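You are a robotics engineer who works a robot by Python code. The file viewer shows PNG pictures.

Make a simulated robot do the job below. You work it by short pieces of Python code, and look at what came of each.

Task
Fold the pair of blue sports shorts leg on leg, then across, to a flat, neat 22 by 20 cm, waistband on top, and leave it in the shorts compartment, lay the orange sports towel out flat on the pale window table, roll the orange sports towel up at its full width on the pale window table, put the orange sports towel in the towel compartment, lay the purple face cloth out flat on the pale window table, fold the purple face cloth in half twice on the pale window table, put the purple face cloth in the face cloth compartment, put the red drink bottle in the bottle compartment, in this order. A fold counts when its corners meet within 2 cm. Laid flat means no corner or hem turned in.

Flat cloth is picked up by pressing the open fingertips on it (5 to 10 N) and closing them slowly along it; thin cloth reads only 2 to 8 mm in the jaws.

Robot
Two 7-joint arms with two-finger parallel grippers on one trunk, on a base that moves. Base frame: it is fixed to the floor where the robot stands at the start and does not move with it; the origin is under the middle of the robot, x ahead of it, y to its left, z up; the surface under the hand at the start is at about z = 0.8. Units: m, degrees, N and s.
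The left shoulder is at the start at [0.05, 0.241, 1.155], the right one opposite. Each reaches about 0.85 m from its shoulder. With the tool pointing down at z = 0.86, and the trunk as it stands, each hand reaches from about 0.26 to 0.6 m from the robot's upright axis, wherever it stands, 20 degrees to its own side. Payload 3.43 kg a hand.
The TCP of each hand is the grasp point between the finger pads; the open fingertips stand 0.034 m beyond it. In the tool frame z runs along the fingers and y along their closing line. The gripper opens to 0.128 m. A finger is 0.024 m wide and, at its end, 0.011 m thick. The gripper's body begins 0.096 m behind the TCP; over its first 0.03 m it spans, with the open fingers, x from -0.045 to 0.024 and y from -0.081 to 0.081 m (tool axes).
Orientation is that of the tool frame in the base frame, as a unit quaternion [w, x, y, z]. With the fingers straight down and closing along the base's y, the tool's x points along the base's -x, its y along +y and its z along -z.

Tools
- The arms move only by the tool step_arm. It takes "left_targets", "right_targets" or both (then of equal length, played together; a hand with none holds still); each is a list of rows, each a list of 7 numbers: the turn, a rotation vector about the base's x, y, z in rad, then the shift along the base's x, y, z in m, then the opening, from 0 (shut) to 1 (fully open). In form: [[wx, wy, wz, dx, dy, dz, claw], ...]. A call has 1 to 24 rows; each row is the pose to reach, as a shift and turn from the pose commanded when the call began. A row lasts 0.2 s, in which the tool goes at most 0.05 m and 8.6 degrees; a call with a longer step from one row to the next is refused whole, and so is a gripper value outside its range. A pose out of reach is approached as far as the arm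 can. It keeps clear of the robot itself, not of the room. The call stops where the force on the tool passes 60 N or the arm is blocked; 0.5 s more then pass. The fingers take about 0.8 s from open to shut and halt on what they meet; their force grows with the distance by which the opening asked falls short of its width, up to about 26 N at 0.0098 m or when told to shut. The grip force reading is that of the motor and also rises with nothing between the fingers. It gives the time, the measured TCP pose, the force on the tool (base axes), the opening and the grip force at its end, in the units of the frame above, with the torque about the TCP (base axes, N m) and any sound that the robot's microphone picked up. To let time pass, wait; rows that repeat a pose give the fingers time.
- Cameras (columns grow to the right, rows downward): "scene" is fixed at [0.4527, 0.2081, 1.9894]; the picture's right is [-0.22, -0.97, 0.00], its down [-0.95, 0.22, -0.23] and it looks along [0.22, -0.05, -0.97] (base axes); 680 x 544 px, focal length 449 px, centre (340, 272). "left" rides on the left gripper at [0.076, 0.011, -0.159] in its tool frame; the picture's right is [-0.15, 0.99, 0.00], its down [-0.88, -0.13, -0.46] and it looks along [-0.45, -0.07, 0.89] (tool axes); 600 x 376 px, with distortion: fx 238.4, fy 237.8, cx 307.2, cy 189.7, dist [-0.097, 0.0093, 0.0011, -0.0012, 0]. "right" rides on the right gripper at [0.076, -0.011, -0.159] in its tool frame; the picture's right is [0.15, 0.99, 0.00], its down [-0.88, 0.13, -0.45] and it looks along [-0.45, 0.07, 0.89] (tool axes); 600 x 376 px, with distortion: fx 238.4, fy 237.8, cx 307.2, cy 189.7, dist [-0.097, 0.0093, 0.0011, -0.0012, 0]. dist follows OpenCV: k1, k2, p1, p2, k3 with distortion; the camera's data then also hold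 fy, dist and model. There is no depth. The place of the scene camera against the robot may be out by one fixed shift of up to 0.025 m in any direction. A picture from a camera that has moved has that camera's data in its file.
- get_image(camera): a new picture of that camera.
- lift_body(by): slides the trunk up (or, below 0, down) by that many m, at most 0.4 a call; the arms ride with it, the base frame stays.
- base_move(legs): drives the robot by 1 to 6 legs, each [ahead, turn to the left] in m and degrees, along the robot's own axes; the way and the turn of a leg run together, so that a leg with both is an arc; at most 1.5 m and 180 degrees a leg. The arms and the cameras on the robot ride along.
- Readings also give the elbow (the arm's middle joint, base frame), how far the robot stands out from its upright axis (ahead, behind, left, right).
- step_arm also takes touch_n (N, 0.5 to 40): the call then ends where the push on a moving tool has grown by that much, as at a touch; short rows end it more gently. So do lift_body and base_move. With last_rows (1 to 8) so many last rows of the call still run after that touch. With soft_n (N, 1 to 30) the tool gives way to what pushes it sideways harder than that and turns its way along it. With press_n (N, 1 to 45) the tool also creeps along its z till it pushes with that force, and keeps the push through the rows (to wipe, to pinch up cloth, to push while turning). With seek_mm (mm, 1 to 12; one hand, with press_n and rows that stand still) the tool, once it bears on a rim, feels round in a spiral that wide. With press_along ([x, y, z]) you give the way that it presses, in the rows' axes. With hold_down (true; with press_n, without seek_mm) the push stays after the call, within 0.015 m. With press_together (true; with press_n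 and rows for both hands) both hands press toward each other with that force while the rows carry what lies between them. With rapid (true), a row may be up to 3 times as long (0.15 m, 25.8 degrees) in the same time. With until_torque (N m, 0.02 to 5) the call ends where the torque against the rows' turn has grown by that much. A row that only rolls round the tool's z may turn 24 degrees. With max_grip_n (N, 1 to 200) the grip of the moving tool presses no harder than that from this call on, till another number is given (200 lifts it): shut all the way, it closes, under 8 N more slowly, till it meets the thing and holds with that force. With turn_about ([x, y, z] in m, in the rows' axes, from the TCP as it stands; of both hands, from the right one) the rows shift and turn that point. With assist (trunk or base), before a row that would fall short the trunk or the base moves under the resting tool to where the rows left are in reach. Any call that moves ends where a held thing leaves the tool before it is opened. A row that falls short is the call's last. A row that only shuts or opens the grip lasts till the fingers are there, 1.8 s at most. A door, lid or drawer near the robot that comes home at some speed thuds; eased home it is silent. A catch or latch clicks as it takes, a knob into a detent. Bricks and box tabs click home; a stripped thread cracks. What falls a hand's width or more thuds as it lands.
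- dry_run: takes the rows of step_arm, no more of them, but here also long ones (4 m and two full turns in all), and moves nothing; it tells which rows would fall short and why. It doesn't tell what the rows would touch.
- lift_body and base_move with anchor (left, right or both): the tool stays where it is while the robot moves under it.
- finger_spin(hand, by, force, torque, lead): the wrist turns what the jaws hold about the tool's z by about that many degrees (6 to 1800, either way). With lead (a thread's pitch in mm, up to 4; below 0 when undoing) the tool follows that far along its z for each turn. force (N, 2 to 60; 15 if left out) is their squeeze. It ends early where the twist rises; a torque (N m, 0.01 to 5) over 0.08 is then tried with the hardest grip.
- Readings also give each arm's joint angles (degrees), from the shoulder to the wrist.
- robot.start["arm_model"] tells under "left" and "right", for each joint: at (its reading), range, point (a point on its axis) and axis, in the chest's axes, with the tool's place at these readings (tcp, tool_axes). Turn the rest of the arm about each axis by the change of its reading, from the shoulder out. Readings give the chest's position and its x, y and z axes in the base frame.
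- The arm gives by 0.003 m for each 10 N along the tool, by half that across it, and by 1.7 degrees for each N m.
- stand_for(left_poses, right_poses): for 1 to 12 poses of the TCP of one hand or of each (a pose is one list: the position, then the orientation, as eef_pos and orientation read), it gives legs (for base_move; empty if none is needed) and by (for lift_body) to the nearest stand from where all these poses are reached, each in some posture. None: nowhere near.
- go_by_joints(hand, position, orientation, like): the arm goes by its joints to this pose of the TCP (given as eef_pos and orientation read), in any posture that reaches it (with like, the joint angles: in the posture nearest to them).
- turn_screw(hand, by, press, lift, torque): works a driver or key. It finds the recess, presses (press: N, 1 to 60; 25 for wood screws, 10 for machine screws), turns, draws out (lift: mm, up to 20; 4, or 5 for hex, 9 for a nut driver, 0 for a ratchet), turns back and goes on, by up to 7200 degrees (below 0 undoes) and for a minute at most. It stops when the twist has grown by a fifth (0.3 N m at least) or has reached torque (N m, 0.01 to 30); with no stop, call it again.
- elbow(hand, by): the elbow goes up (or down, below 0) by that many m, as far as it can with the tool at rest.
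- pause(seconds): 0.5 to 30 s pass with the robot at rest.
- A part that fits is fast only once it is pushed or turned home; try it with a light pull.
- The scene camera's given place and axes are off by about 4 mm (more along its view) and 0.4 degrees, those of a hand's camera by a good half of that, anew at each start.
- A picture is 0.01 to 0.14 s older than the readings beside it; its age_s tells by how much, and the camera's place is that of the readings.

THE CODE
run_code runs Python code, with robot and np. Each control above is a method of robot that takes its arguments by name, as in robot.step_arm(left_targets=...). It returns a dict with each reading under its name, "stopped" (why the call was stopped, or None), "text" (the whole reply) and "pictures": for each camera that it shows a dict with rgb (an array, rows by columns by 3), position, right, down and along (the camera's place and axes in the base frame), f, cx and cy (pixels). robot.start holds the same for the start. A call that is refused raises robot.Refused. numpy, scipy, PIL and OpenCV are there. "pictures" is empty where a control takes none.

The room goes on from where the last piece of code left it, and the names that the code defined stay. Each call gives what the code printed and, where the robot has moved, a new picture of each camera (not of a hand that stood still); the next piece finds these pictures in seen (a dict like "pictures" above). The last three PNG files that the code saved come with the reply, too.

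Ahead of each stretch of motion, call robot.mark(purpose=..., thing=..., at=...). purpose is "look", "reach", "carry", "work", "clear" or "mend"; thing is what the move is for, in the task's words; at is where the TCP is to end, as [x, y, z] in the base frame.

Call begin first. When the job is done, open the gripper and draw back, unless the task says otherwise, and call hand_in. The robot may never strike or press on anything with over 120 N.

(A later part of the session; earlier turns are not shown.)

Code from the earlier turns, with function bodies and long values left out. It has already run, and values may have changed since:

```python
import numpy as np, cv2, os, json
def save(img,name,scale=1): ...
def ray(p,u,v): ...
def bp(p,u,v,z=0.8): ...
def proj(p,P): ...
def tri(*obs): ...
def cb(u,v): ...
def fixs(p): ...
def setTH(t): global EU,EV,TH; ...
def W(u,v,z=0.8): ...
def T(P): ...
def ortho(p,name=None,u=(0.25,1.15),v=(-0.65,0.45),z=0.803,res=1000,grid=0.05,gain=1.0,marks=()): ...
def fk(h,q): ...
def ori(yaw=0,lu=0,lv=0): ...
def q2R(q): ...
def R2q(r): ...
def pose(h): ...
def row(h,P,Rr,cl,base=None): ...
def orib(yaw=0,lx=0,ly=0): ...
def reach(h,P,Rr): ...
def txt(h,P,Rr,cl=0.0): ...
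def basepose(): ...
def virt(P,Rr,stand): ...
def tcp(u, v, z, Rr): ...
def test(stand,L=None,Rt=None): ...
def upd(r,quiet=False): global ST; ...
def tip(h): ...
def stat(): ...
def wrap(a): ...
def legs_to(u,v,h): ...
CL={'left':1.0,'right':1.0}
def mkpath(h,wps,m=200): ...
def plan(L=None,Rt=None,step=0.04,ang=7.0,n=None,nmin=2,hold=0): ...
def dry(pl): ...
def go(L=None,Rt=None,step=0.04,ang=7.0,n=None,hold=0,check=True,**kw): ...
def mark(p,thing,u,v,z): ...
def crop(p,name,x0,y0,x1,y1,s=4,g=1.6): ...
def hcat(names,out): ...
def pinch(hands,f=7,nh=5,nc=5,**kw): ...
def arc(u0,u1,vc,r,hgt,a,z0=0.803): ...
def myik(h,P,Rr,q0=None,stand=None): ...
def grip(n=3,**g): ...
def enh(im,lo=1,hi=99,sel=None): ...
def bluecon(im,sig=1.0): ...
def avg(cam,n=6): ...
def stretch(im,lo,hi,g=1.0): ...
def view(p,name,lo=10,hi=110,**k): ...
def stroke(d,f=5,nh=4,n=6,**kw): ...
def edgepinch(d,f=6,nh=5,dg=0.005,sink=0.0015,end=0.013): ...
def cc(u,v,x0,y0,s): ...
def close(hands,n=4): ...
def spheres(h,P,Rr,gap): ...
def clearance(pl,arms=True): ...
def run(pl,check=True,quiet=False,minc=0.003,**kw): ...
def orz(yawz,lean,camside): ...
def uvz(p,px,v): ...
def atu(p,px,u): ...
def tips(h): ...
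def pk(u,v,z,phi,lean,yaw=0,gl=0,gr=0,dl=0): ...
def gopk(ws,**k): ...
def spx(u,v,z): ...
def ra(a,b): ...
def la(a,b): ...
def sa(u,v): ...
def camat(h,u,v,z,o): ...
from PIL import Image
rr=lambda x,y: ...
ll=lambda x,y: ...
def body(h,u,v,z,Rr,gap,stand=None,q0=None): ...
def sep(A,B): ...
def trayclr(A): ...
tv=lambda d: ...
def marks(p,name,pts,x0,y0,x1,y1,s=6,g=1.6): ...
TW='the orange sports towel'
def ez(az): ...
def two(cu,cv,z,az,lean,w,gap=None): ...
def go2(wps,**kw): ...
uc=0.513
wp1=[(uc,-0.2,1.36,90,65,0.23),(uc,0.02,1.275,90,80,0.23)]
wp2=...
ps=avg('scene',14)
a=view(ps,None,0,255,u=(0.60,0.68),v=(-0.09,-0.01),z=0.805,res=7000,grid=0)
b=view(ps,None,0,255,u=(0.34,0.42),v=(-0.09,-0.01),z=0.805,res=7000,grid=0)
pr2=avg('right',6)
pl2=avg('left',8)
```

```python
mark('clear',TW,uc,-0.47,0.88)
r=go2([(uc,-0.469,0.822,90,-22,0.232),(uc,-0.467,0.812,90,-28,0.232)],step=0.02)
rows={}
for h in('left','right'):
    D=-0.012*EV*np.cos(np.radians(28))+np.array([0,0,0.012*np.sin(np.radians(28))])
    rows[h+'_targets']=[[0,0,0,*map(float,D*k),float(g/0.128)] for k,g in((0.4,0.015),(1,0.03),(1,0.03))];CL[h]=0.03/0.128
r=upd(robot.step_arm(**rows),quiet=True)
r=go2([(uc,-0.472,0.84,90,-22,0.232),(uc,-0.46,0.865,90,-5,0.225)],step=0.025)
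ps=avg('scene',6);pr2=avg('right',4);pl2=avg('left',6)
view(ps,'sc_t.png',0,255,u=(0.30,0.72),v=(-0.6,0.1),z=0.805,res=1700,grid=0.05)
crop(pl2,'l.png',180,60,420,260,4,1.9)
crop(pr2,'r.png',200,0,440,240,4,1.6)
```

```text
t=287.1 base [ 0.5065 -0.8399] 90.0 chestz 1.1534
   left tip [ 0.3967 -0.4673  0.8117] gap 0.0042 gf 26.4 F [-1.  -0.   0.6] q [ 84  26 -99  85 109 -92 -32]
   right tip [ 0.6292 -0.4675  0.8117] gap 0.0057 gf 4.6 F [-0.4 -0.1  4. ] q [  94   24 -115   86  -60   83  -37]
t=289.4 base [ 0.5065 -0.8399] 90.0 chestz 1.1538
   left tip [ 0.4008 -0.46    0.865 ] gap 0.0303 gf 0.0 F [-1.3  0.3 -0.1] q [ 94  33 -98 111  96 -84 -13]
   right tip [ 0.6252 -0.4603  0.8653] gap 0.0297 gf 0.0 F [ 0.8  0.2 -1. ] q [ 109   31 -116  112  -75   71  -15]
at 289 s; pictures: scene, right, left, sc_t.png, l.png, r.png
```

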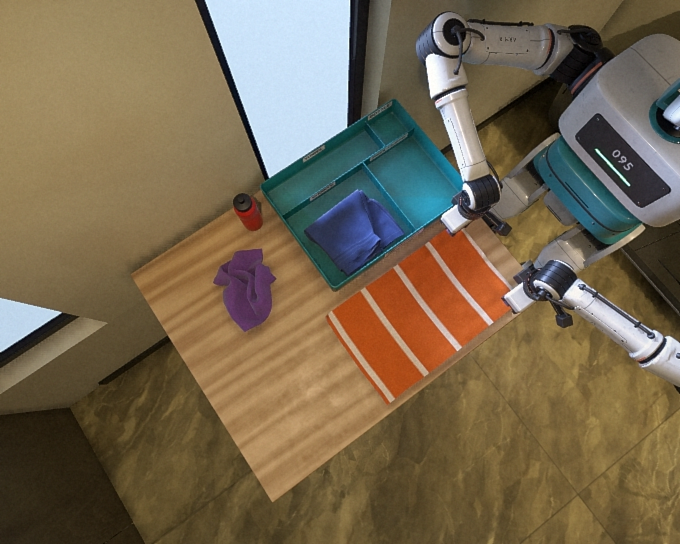

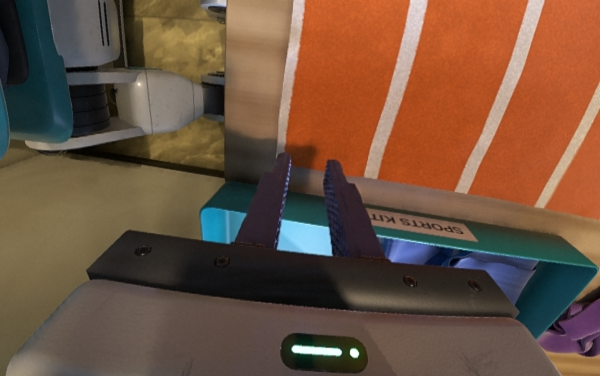

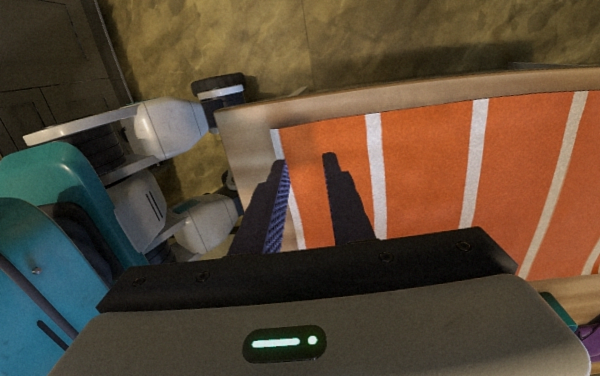

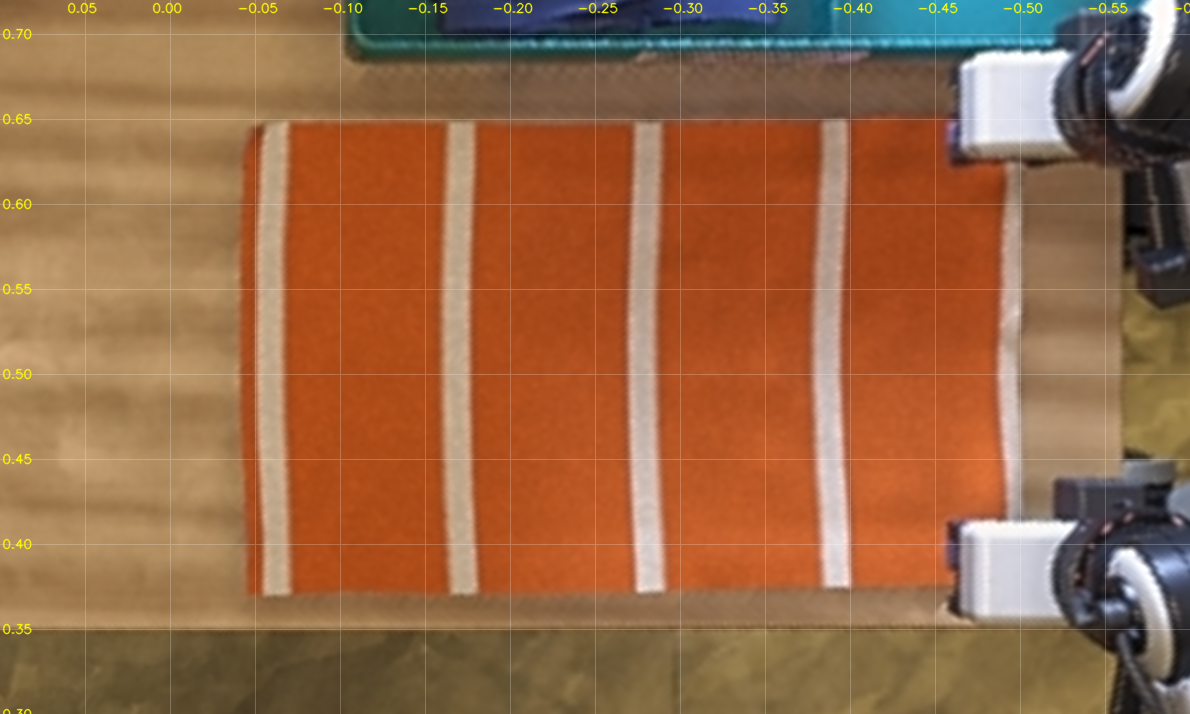

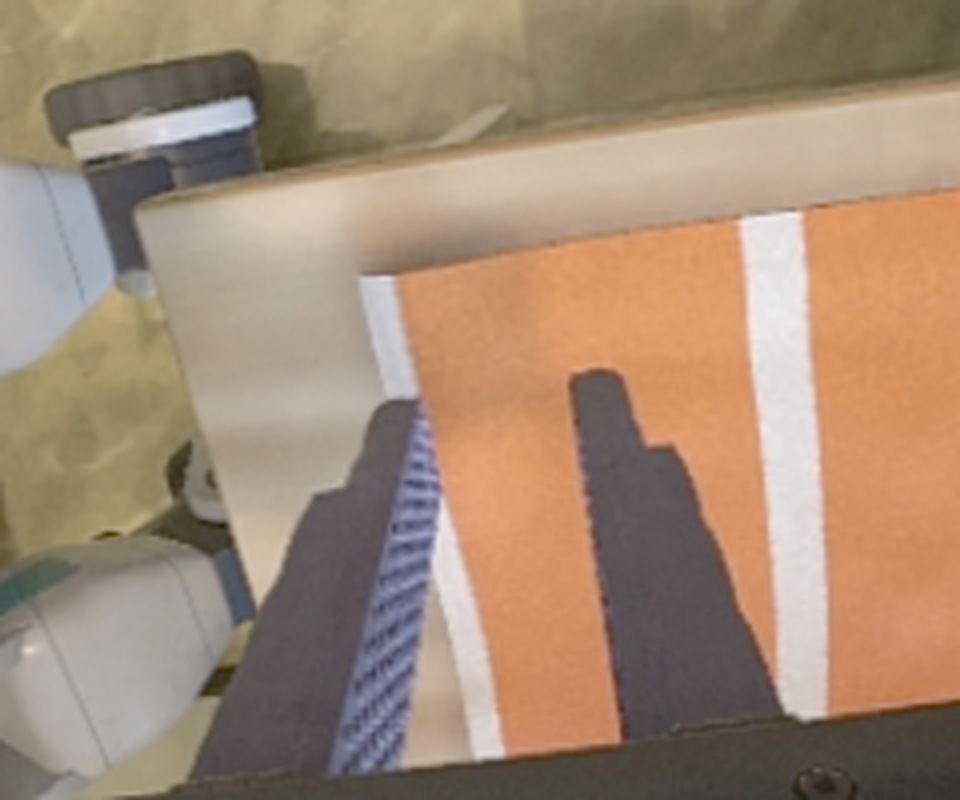

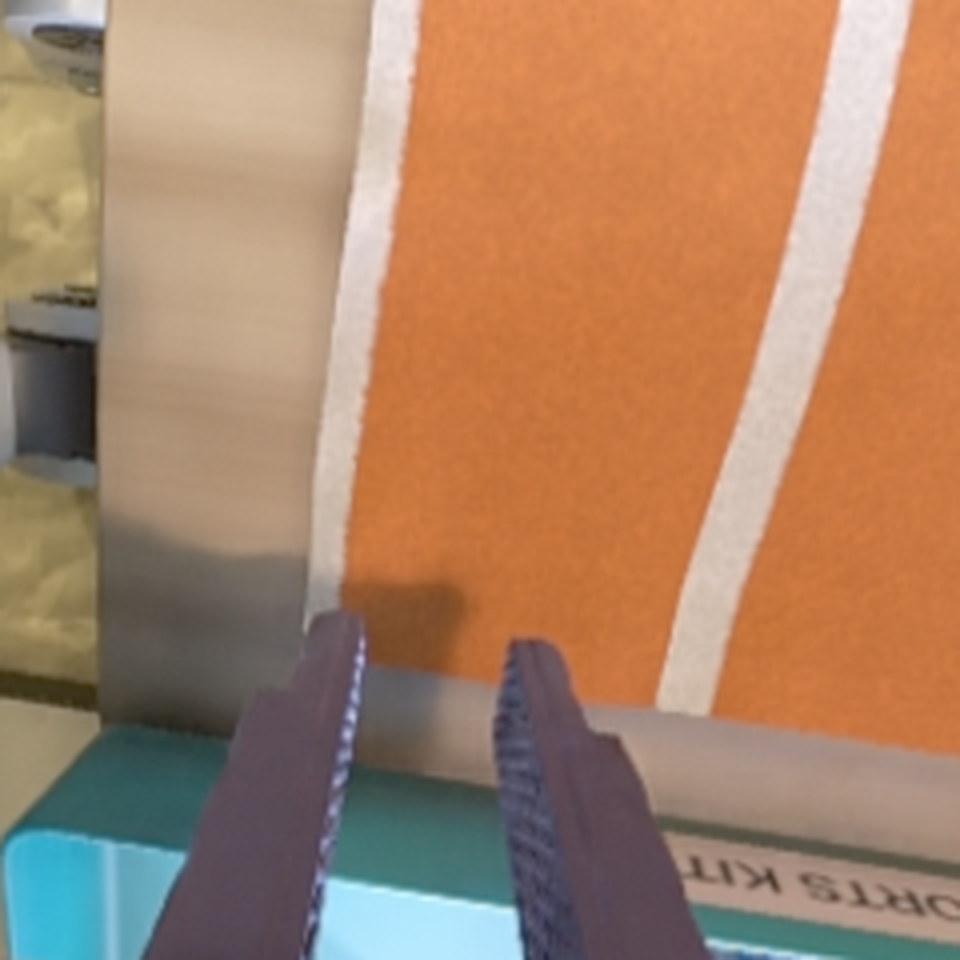

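```python
mark('reach',TW,0.625,-0.11,0.865)
r=go(None,[(0.62,-0.30,0.885,orz(90,25,1),None),(0.622,-0.095,0.85,orz(88,52,1),0.02)])
pr2=avg('right',6)
m=proj(pr2,W(0.645,-0.047,0.806));print(m);x,y=int(m[0]),int(m[1])
crop(pr2,'r.png',x-60,y-50,x+60,y+50,9,1.3)
```

```text
t=292.0 base [ 0.5065 -0.8399] 90.0 chestz 1.1542
   left tip [ 0.401  -0.4602  0.8648] gap 0.0303 gf 0.1 F [-1.   0.7 -1. ] q [ 94  33 -98 111  96 -84 -13]
   right tip [ 0.6224 -0.0948  0.8497] gap 0.0216 gf 0.0 F [-0.5 -1.8  0.5] q [  94   14 -125   72 -139   45    8]
[300.6294 163.1717]
at 292 s; pictures: scene, right, r.png
```

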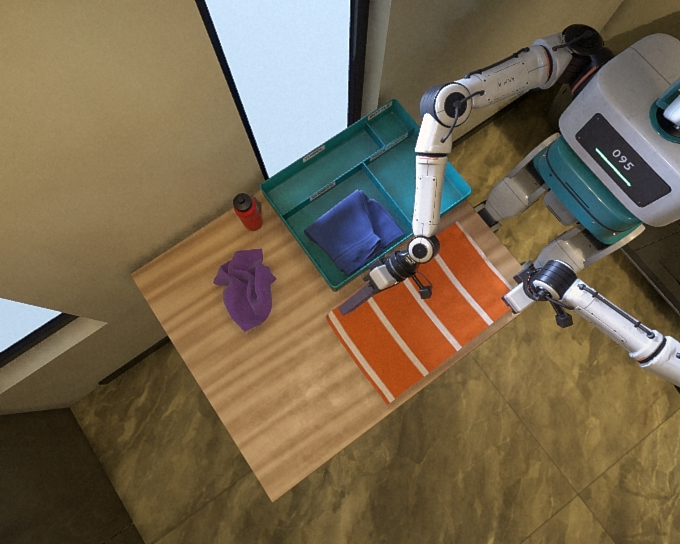

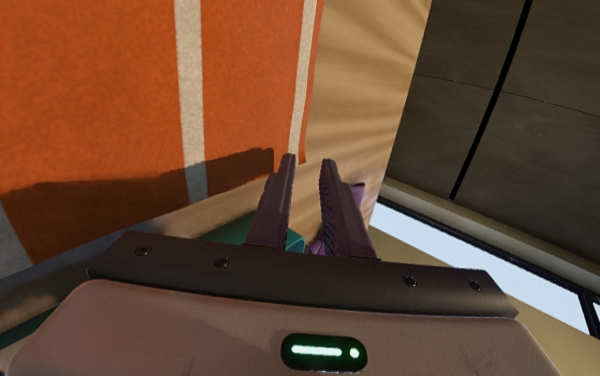

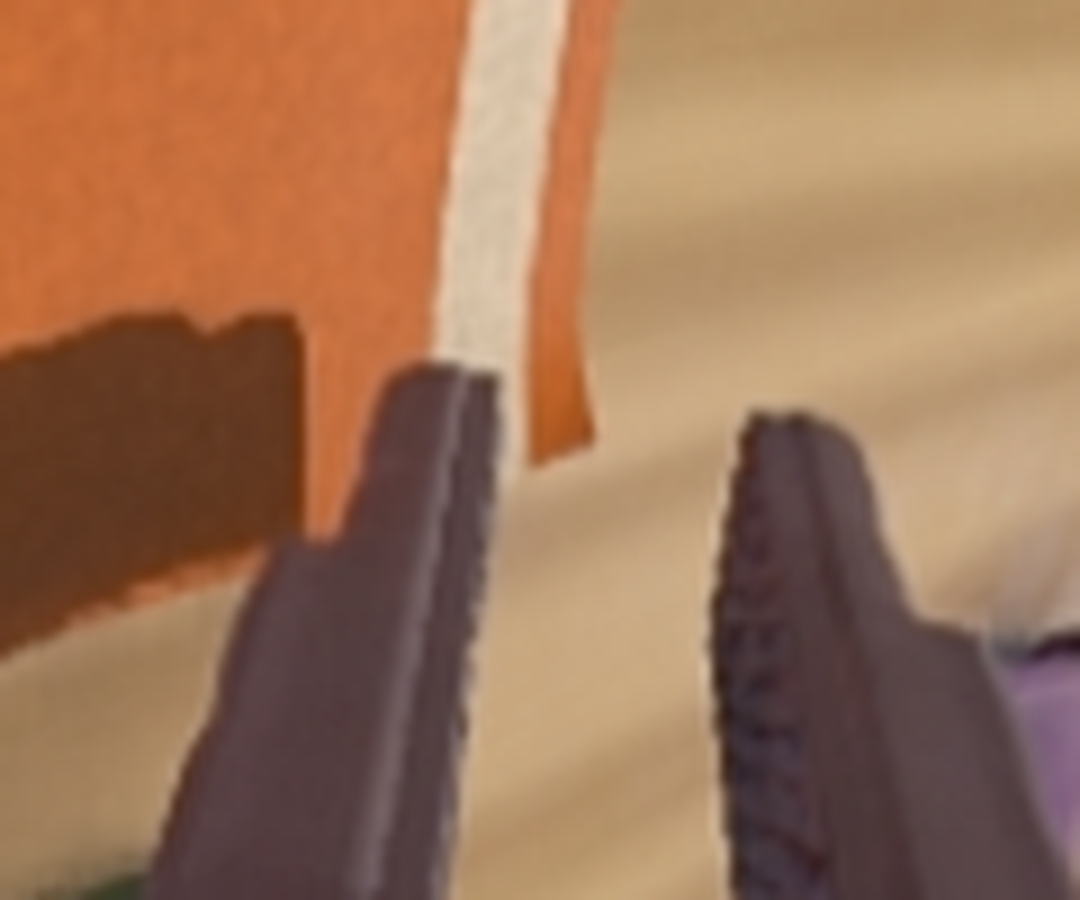

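```python
Rk=orz(83,55,1)
print(trayclr(body('right',0.641,-0.02,0.8205,Rk,0.0216)),trayclr(body('right',0.635,-0.062,0.8215,Rk,0.0216)))
mark('work',TW,0.641,-0.048,0.84)
r=go(None,[(0.633,-0.066,0.826,Rk,None),(0.637,-0.05,0.8205,Rk,None),(0.641,-0.02,0.8205,Rk,None),(0.635,-0.03,0.84,Rk,None),(0.622,-0.09,0.86,orz(88,50,1),None)],step=0.02)
if r is not None:
    pr2=avg('right',4);ps=avg('scene',8)
    m=proj(pr2,W(0.645,-0.047,0.806));x,y=int(m[0]),int(m[1])
    crop(pr2,'r.png',x-60,y-50,x+60,y+50,7,1.3)
    view(ps,'c.png',0,255,u=(0.59,0.68),v=(-0.10,0.0),z=0.805,res=6000,grid=0)
```

```text
0.012102796026979855 0.01810279602697975
t=294.3 base [ 0.5065 -0.8399] 90.0 chestz 1.1542
   left tip [ 0.4007 -0.4602  0.8647] gap 0.0303 gf 0.0 F [-1.3 -0.2 -0.5] q [ 94  33 -98 111  96 -84 -13]
   right tip [ 0.6218 -0.0899  0.8605] gap 0.0216 gf 0.1 F [-1.3 -1.4 -0.6] q [  95   14 -124   70 -133   44    1]
at 294 s; pictures: scene, right, r.png, c.png
```

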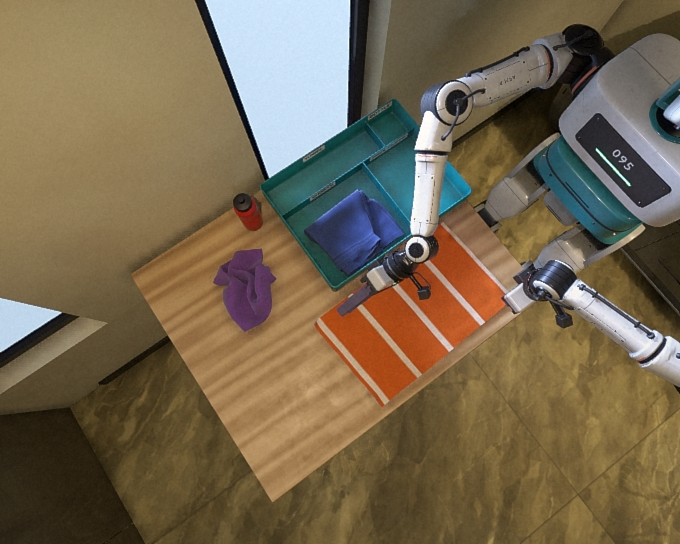

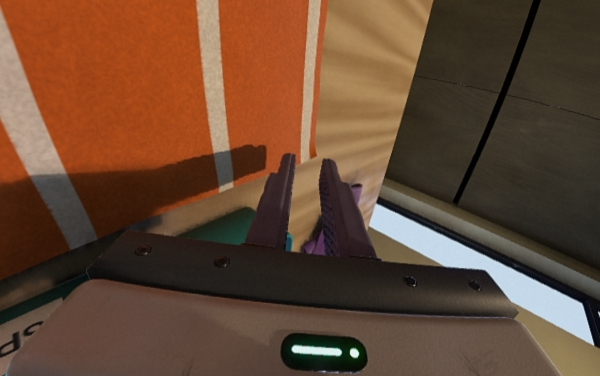

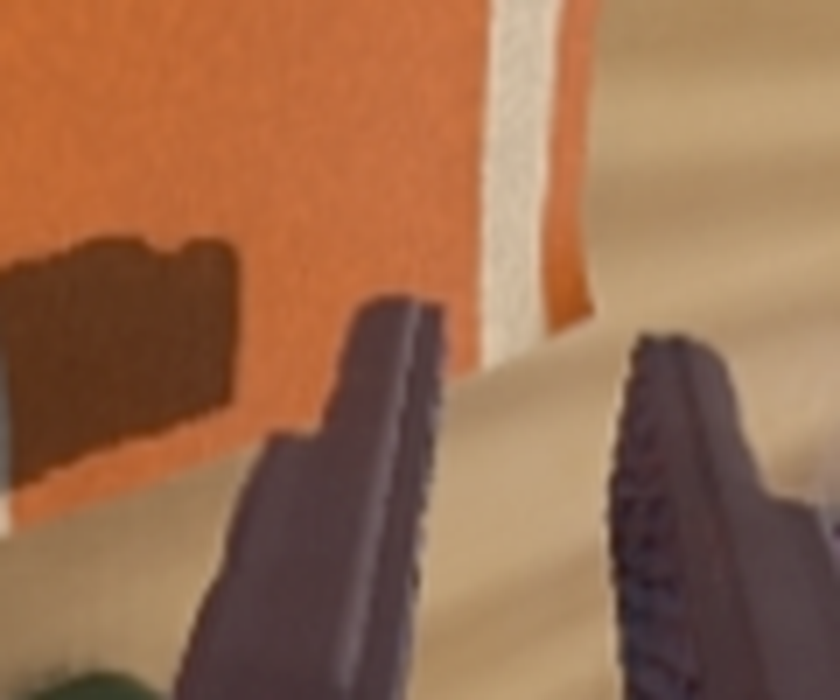

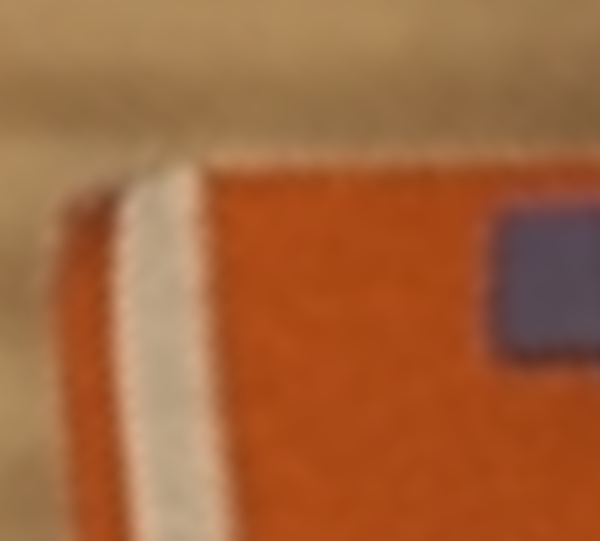

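```python
ps=avg('scene',14)
view(ps,'sc_t.png',0,255,u=(0.30,0.72),v=(-0.6,0.1),z=0.805,res=1700,grid=0.05)
pr2=avg('right',8)
m=proj(pr2,W(0.645,-0.047,0.806));x,y=int(m[0]),int(m[1])
px=cc(594,315,x-60,y-50,7)
for z in(0.804,0.808,0.812,0.816,0.82): print(z,T(bp(pr2,*px,z)))
for nm,q in(('edge before curl',(583,215)),('stripe end far',(549,335)),('stripe end near',(484,368))):
    print(nm,T(bp(pr2,*cc(*q,x-60,y-50,7),0.804)))
view(ps,'c.png',0,255,u=(0.61,0.67),v=(-0.06,0.01),z=0.81,res=10000,grid=0.01)
```

```text
0.804 [0.648  0.0017 0.804 ]
0.808 [ 0.6455 -0.004   0.808 ]
0.812 [ 0.6429 -0.0097  0.812 ]
0.816 [ 0.6404 -0.0154  0.816 ]
0.82 [ 0.6379 -0.0211  0.82  ]
edge before curl [ 0.6271 -0.0065  0.804 ]
stripe end far [ 0.6492 -0.0114  0.804 ]
stripe end near [ 0.6517 -0.0291  0.804 ]
at 294 s; pictures: sc_t.png, c.png
```

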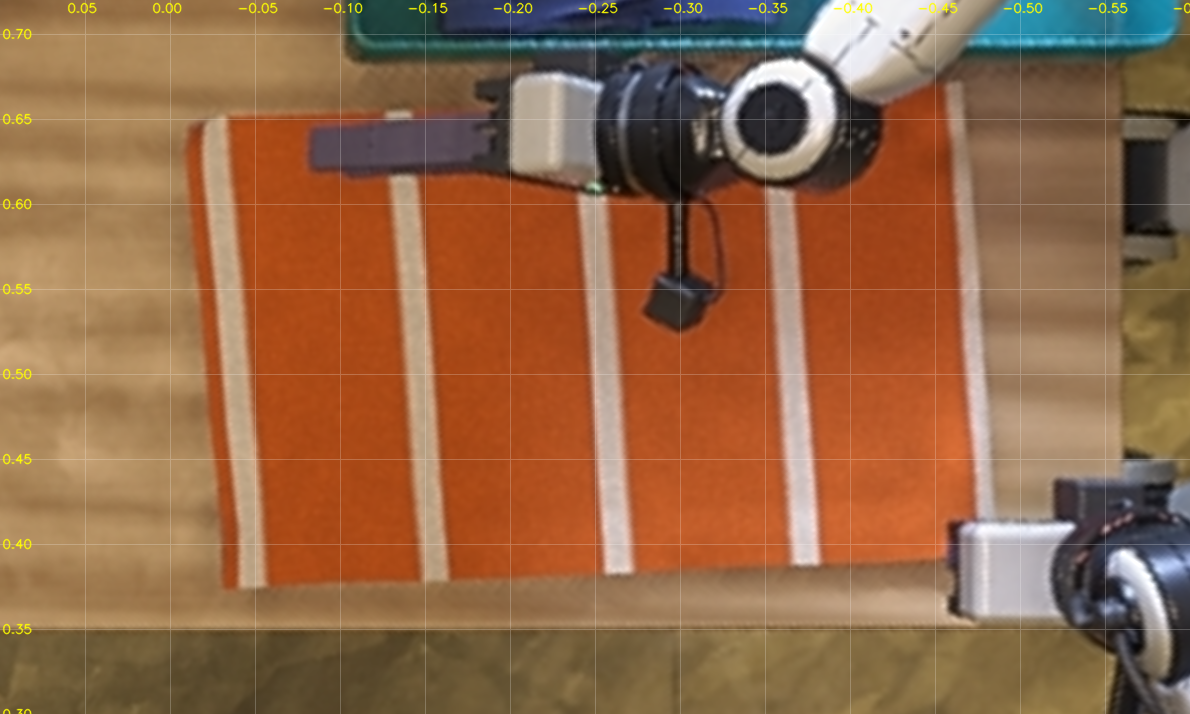

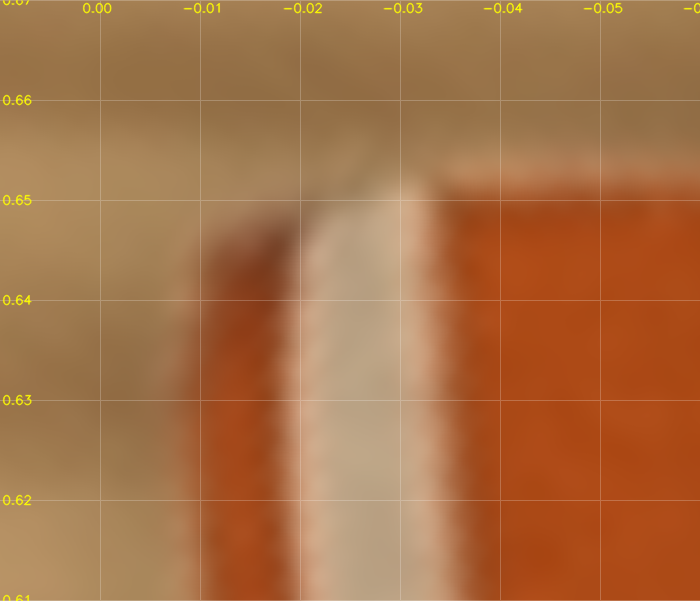

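```python
az=94.4;hc=np.array([0.531,-0.4765])+0.017*ez(az)
L,Rt=two(*hc,0.83,az,3,0.176,0.046)
mark('reach',TW,*hc,0.84)
r=go([(0.41,-0.462,0.862,orz(91,-3,1),None),(0.43,-0.465,0.85,orz(93,0,1),0.046),L],[(0.62,-0.25,0.875,orz(90,30,1),None),(0.62,-0.41,0.86,orz(93,10,1),0.046),Rt])
pr2=avg('right',4);pl2=avg('left',6)
k=dict(u=(0.37,0.69),v=(-0.53,-0.40),z=0.803,res=3000,grid=0.02)
mk=[tuple(np.array(x[:2])+s*0.023*ez(az)) for s in(1,-1) for x in(L,Rt)]
a=ortho(pl2,'l.png',marks=mk,gain=1.5,**k);b=ortho(pr2,'r.png',marks=mk,gain=1.3,**k)
```

```text
t=296.8 base [ 0.5065 -0.8399] 90.0 chestz 1.1539
   left tip [ 0.4422 -0.4668  0.8297] gap 0.0462 gf 0.0 F [-1.1 -1.1 -0.3] q [  91   26 -102  116   83  -80    5]
   right tip [ 0.6173 -0.4536  0.8297] gap 0.0456 gf 0.1 F [0.6 1.2 1.5] q [ 107   29 -120  117  -89   64   -9]
at 297 s; pictures: scene, right, left, l.png, r.png
```

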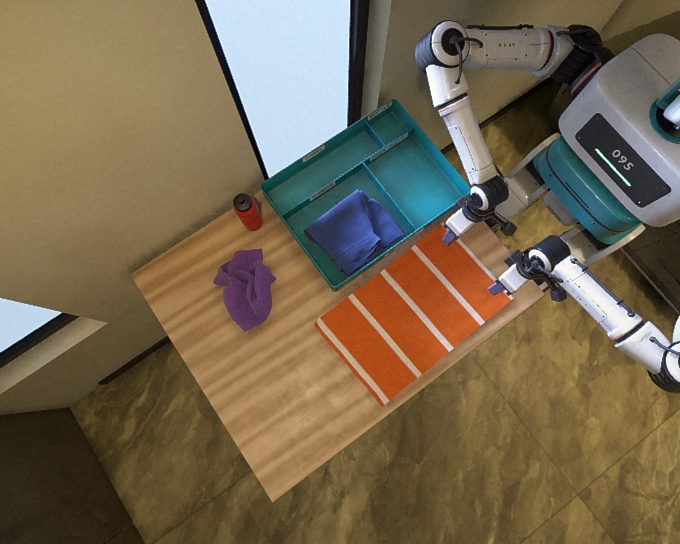

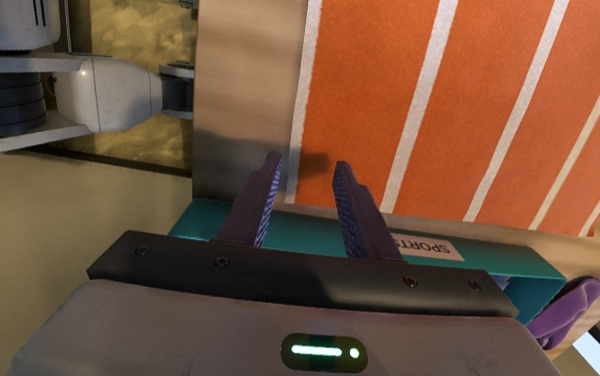

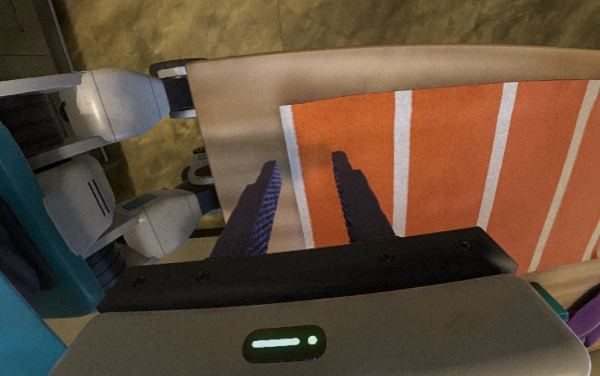

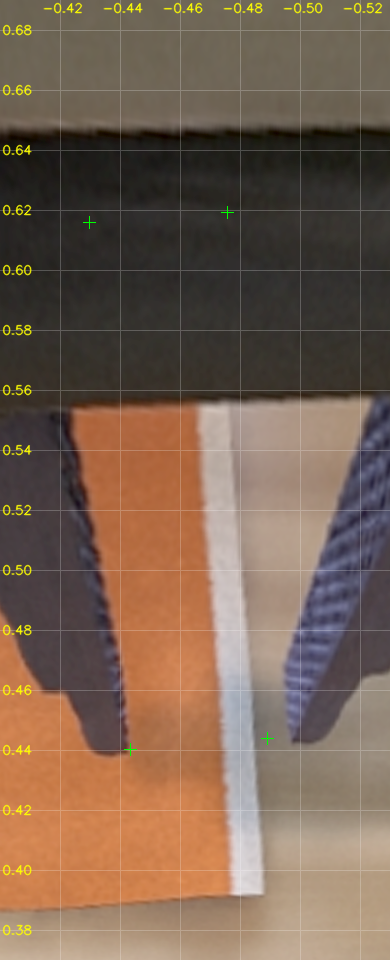

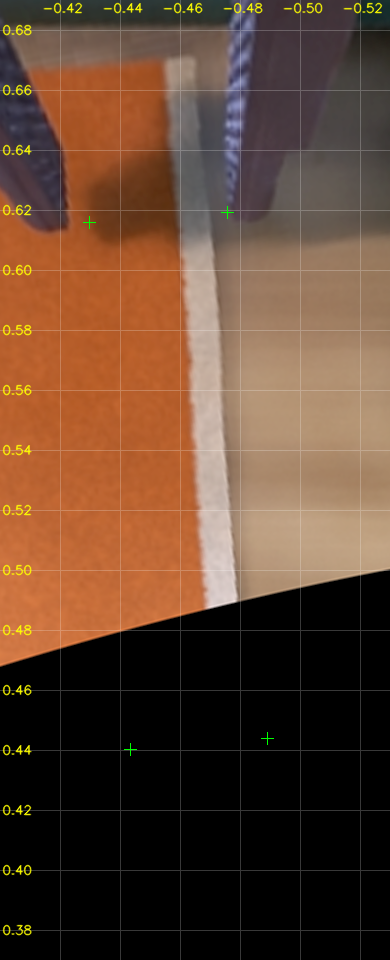

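```python
mark('work',TW,uc,-0.365,0.85)
r=go2([(*hc,0.8075,az,3,0.176,None)],step=0.015)
r=edgepinch({'left':tuple(ez(az)),'right':tuple(ez(az))},f=7,nh=4)
r=go2([(0.522,-0.455,0.813,92,3,0.176),(uc,-0.472,0.82,89.7,2,0.176),(uc,-0.452,0.85,90,-10,0.176),(uc,-0.41,0.862,90,-25,0.176),(uc,-0.365,0.845,90,-38,0.176),(uc,-0.345,0.826,90,-45,0.176)],step=0.02)
ps=avg('scene',4);pr2=avg('right',4);pl2=avg('left',6)
view(ps,'sc_t.png',0,255,u=(0.30,0.72),v=(-0.6,0.1),z=0.805,res=1500,grid=0.05)
crop(pl2,'l.png',200,50,400,230,5,1.7)
crop(pr2,'r.png',200,60,400,260,5,1.5)
```

```text
t=297.6 base [ 0.5065 -0.8399] 90.0 chestz 1.1554
   left tip [ 0.4423 -0.4661  0.8089] gap 0.0462 gf 0.0 F [-1.2  1.4 -0.6] q [  90   26 -104  115   80  -77    5]
   right tip [ 0.6181 -0.4518  0.808 ] gap 0.0456 gf 0.1 F [-0.1 -0.9  1.1] q [ 104   29 -121  116  -92   63   -9]
t=301.7 base [ 0.5065 -0.8399] 90.0 chestz 1.1554
   left tip [ 0.4408 -0.4475  0.8025] gap 0.0069 gf 10.4 F [-1.6 -3.   6.9] q [  89   26 -104  111   80  -76    1]
   right tip [ 0.6156 -0.4339  0.8027] gap 0.0072 gf 12.3 F [-1.1 -3.3  7.4] q [ 102   28 -120  112  -92   63  -12]
NOT RUN: left hand would fall short: row 10, 11 (row 10: joint 6 at its end (1 is at the shoulder); short by 0.016 m and 4.0 degrees; no clear posture reaches the last pose from here; it does with the base 0.1 m ahead and 0.0 to the left and the trunk moved by -0.15; it does with the tool turned by [28.0, 11.0, 0.0] degrees about the base axes; with assist the robot looks for a place from which the rows are in reach)
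right hand would fall short: row 10, 11 (row 10: the arm is stretched; short by 0.014 m and 3.0 degrees; no clear posture reaches the last pose from here; it does with the base 0.1 m ahead and 0.0 to the left and the trunk moved by -0.15; it does with the tool turned by [14.0, 22.0, -15.0] degrees about the base axes; with assist the robot looks for a place from which the rows are in reach)
at 302 s; pictures: scene, right, left, sc_t.png, l.png, r.png
```

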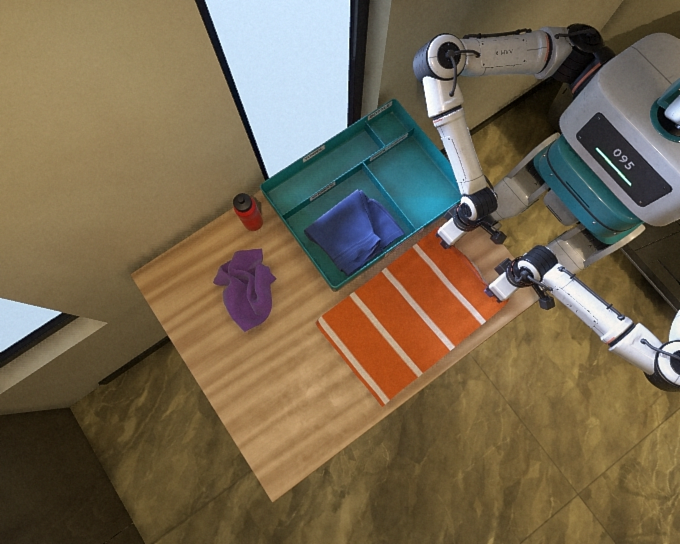

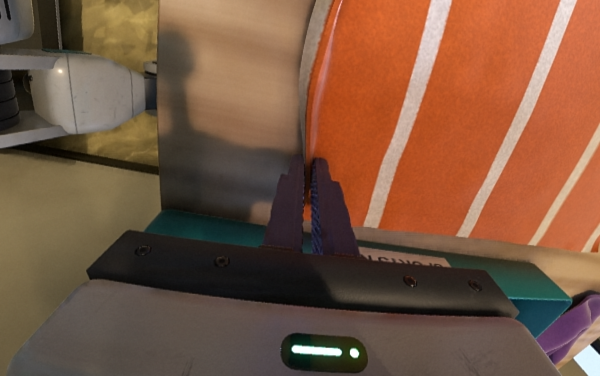

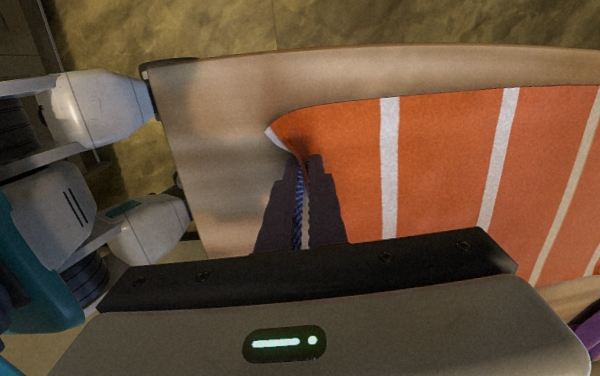

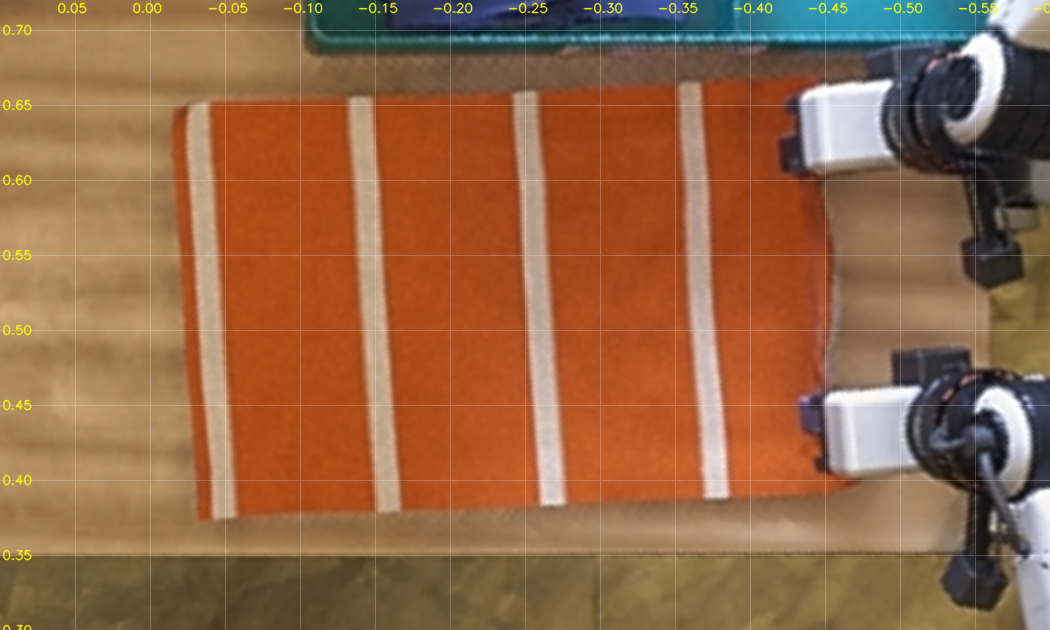

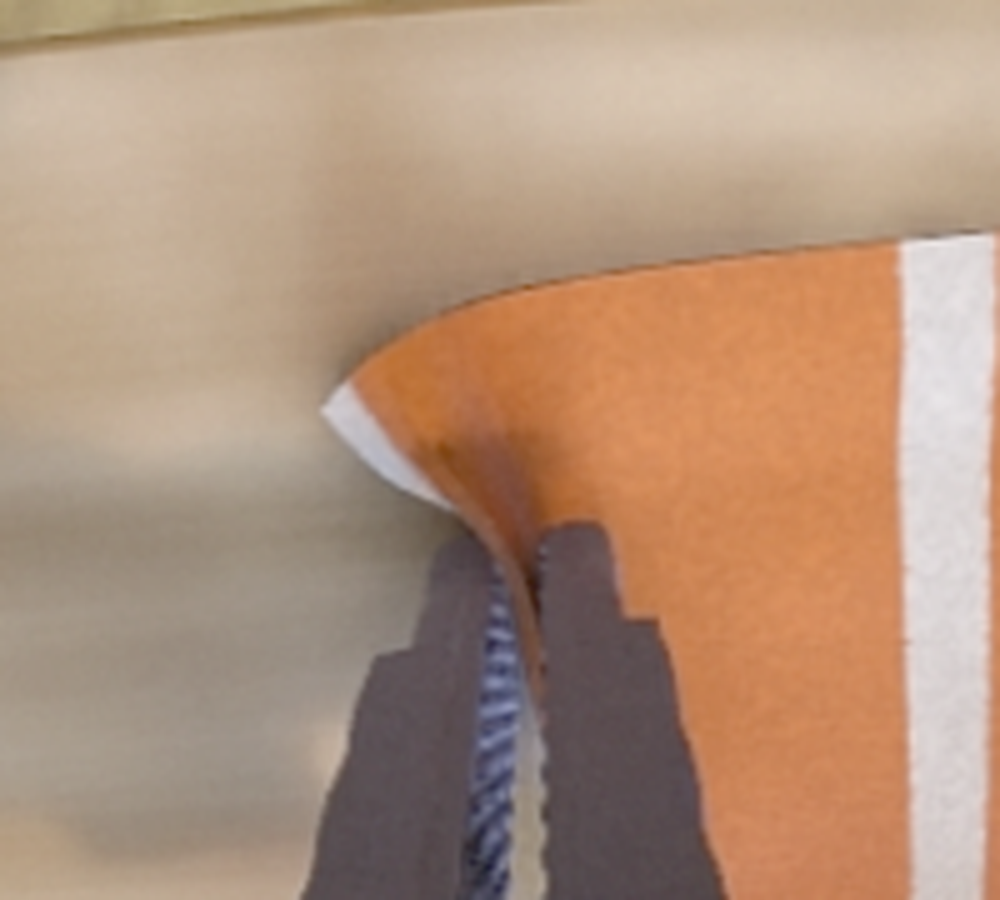

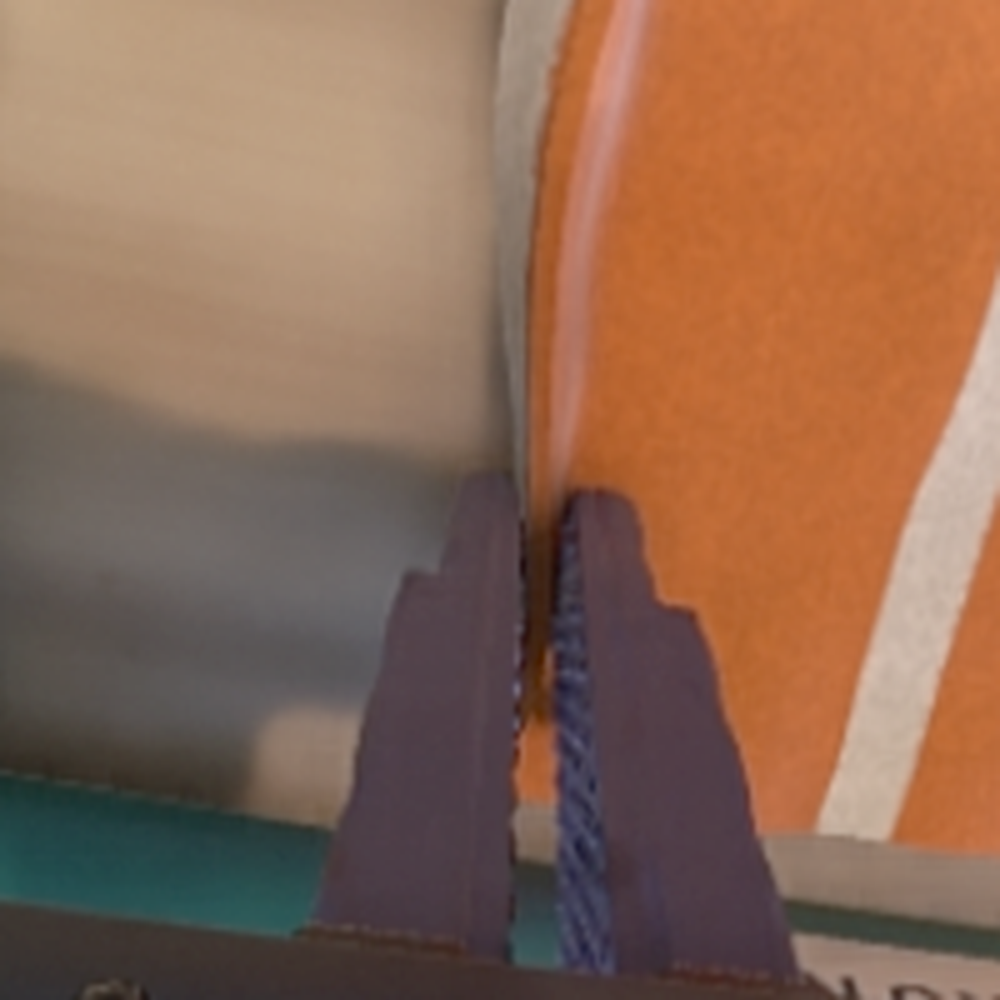

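```python
r=go2([(0.524,-0.465,0.812,92.5,3,0.176),(uc,-0.518,0.818,89.7,0,0.176),(uc,-0.50,0.848,90,-10,0.176),(uc,-0.46,0.862,90,-22,0.176),(uc,-0.415,0.845,90,-35,0.176),(uc,-0.395,0.826,90,-42,0.176)],step=0.02)
ps=avg('scene',4);pr2=avg('right',4);pl2=avg('left',6)
view(ps,'sc_t.png',0,255,u=(0.30,0.72),v=(-0.6,0.1),z=0.805,res=1500,grid=0.05)
crop(pl2,'l.png',160,50,400,250,4,1.7)
crop(pr2,'r.png',160,20,400,260,4,1.5)
```

```text
t=305.0 base [ 0.5065 -0.8399] 90.0 chestz 1.1539
   left tip [ 0.4247 -0.3941  0.8223] gap 0.0042 gf 25.8 F [-0.3 -0.2  1. ] q [  79   -8 -100   16  112 -115  -65]
   right tip [ 0.6008 -0.3945  0.8238] gap 0.0042 gf 26.6 F [-0.9  0.   0.4] q [  82   -4 -112   23  -55  112  -63]
at 305 s; pictures: scene, right, left, sc_t.png, l.png, r.png
```

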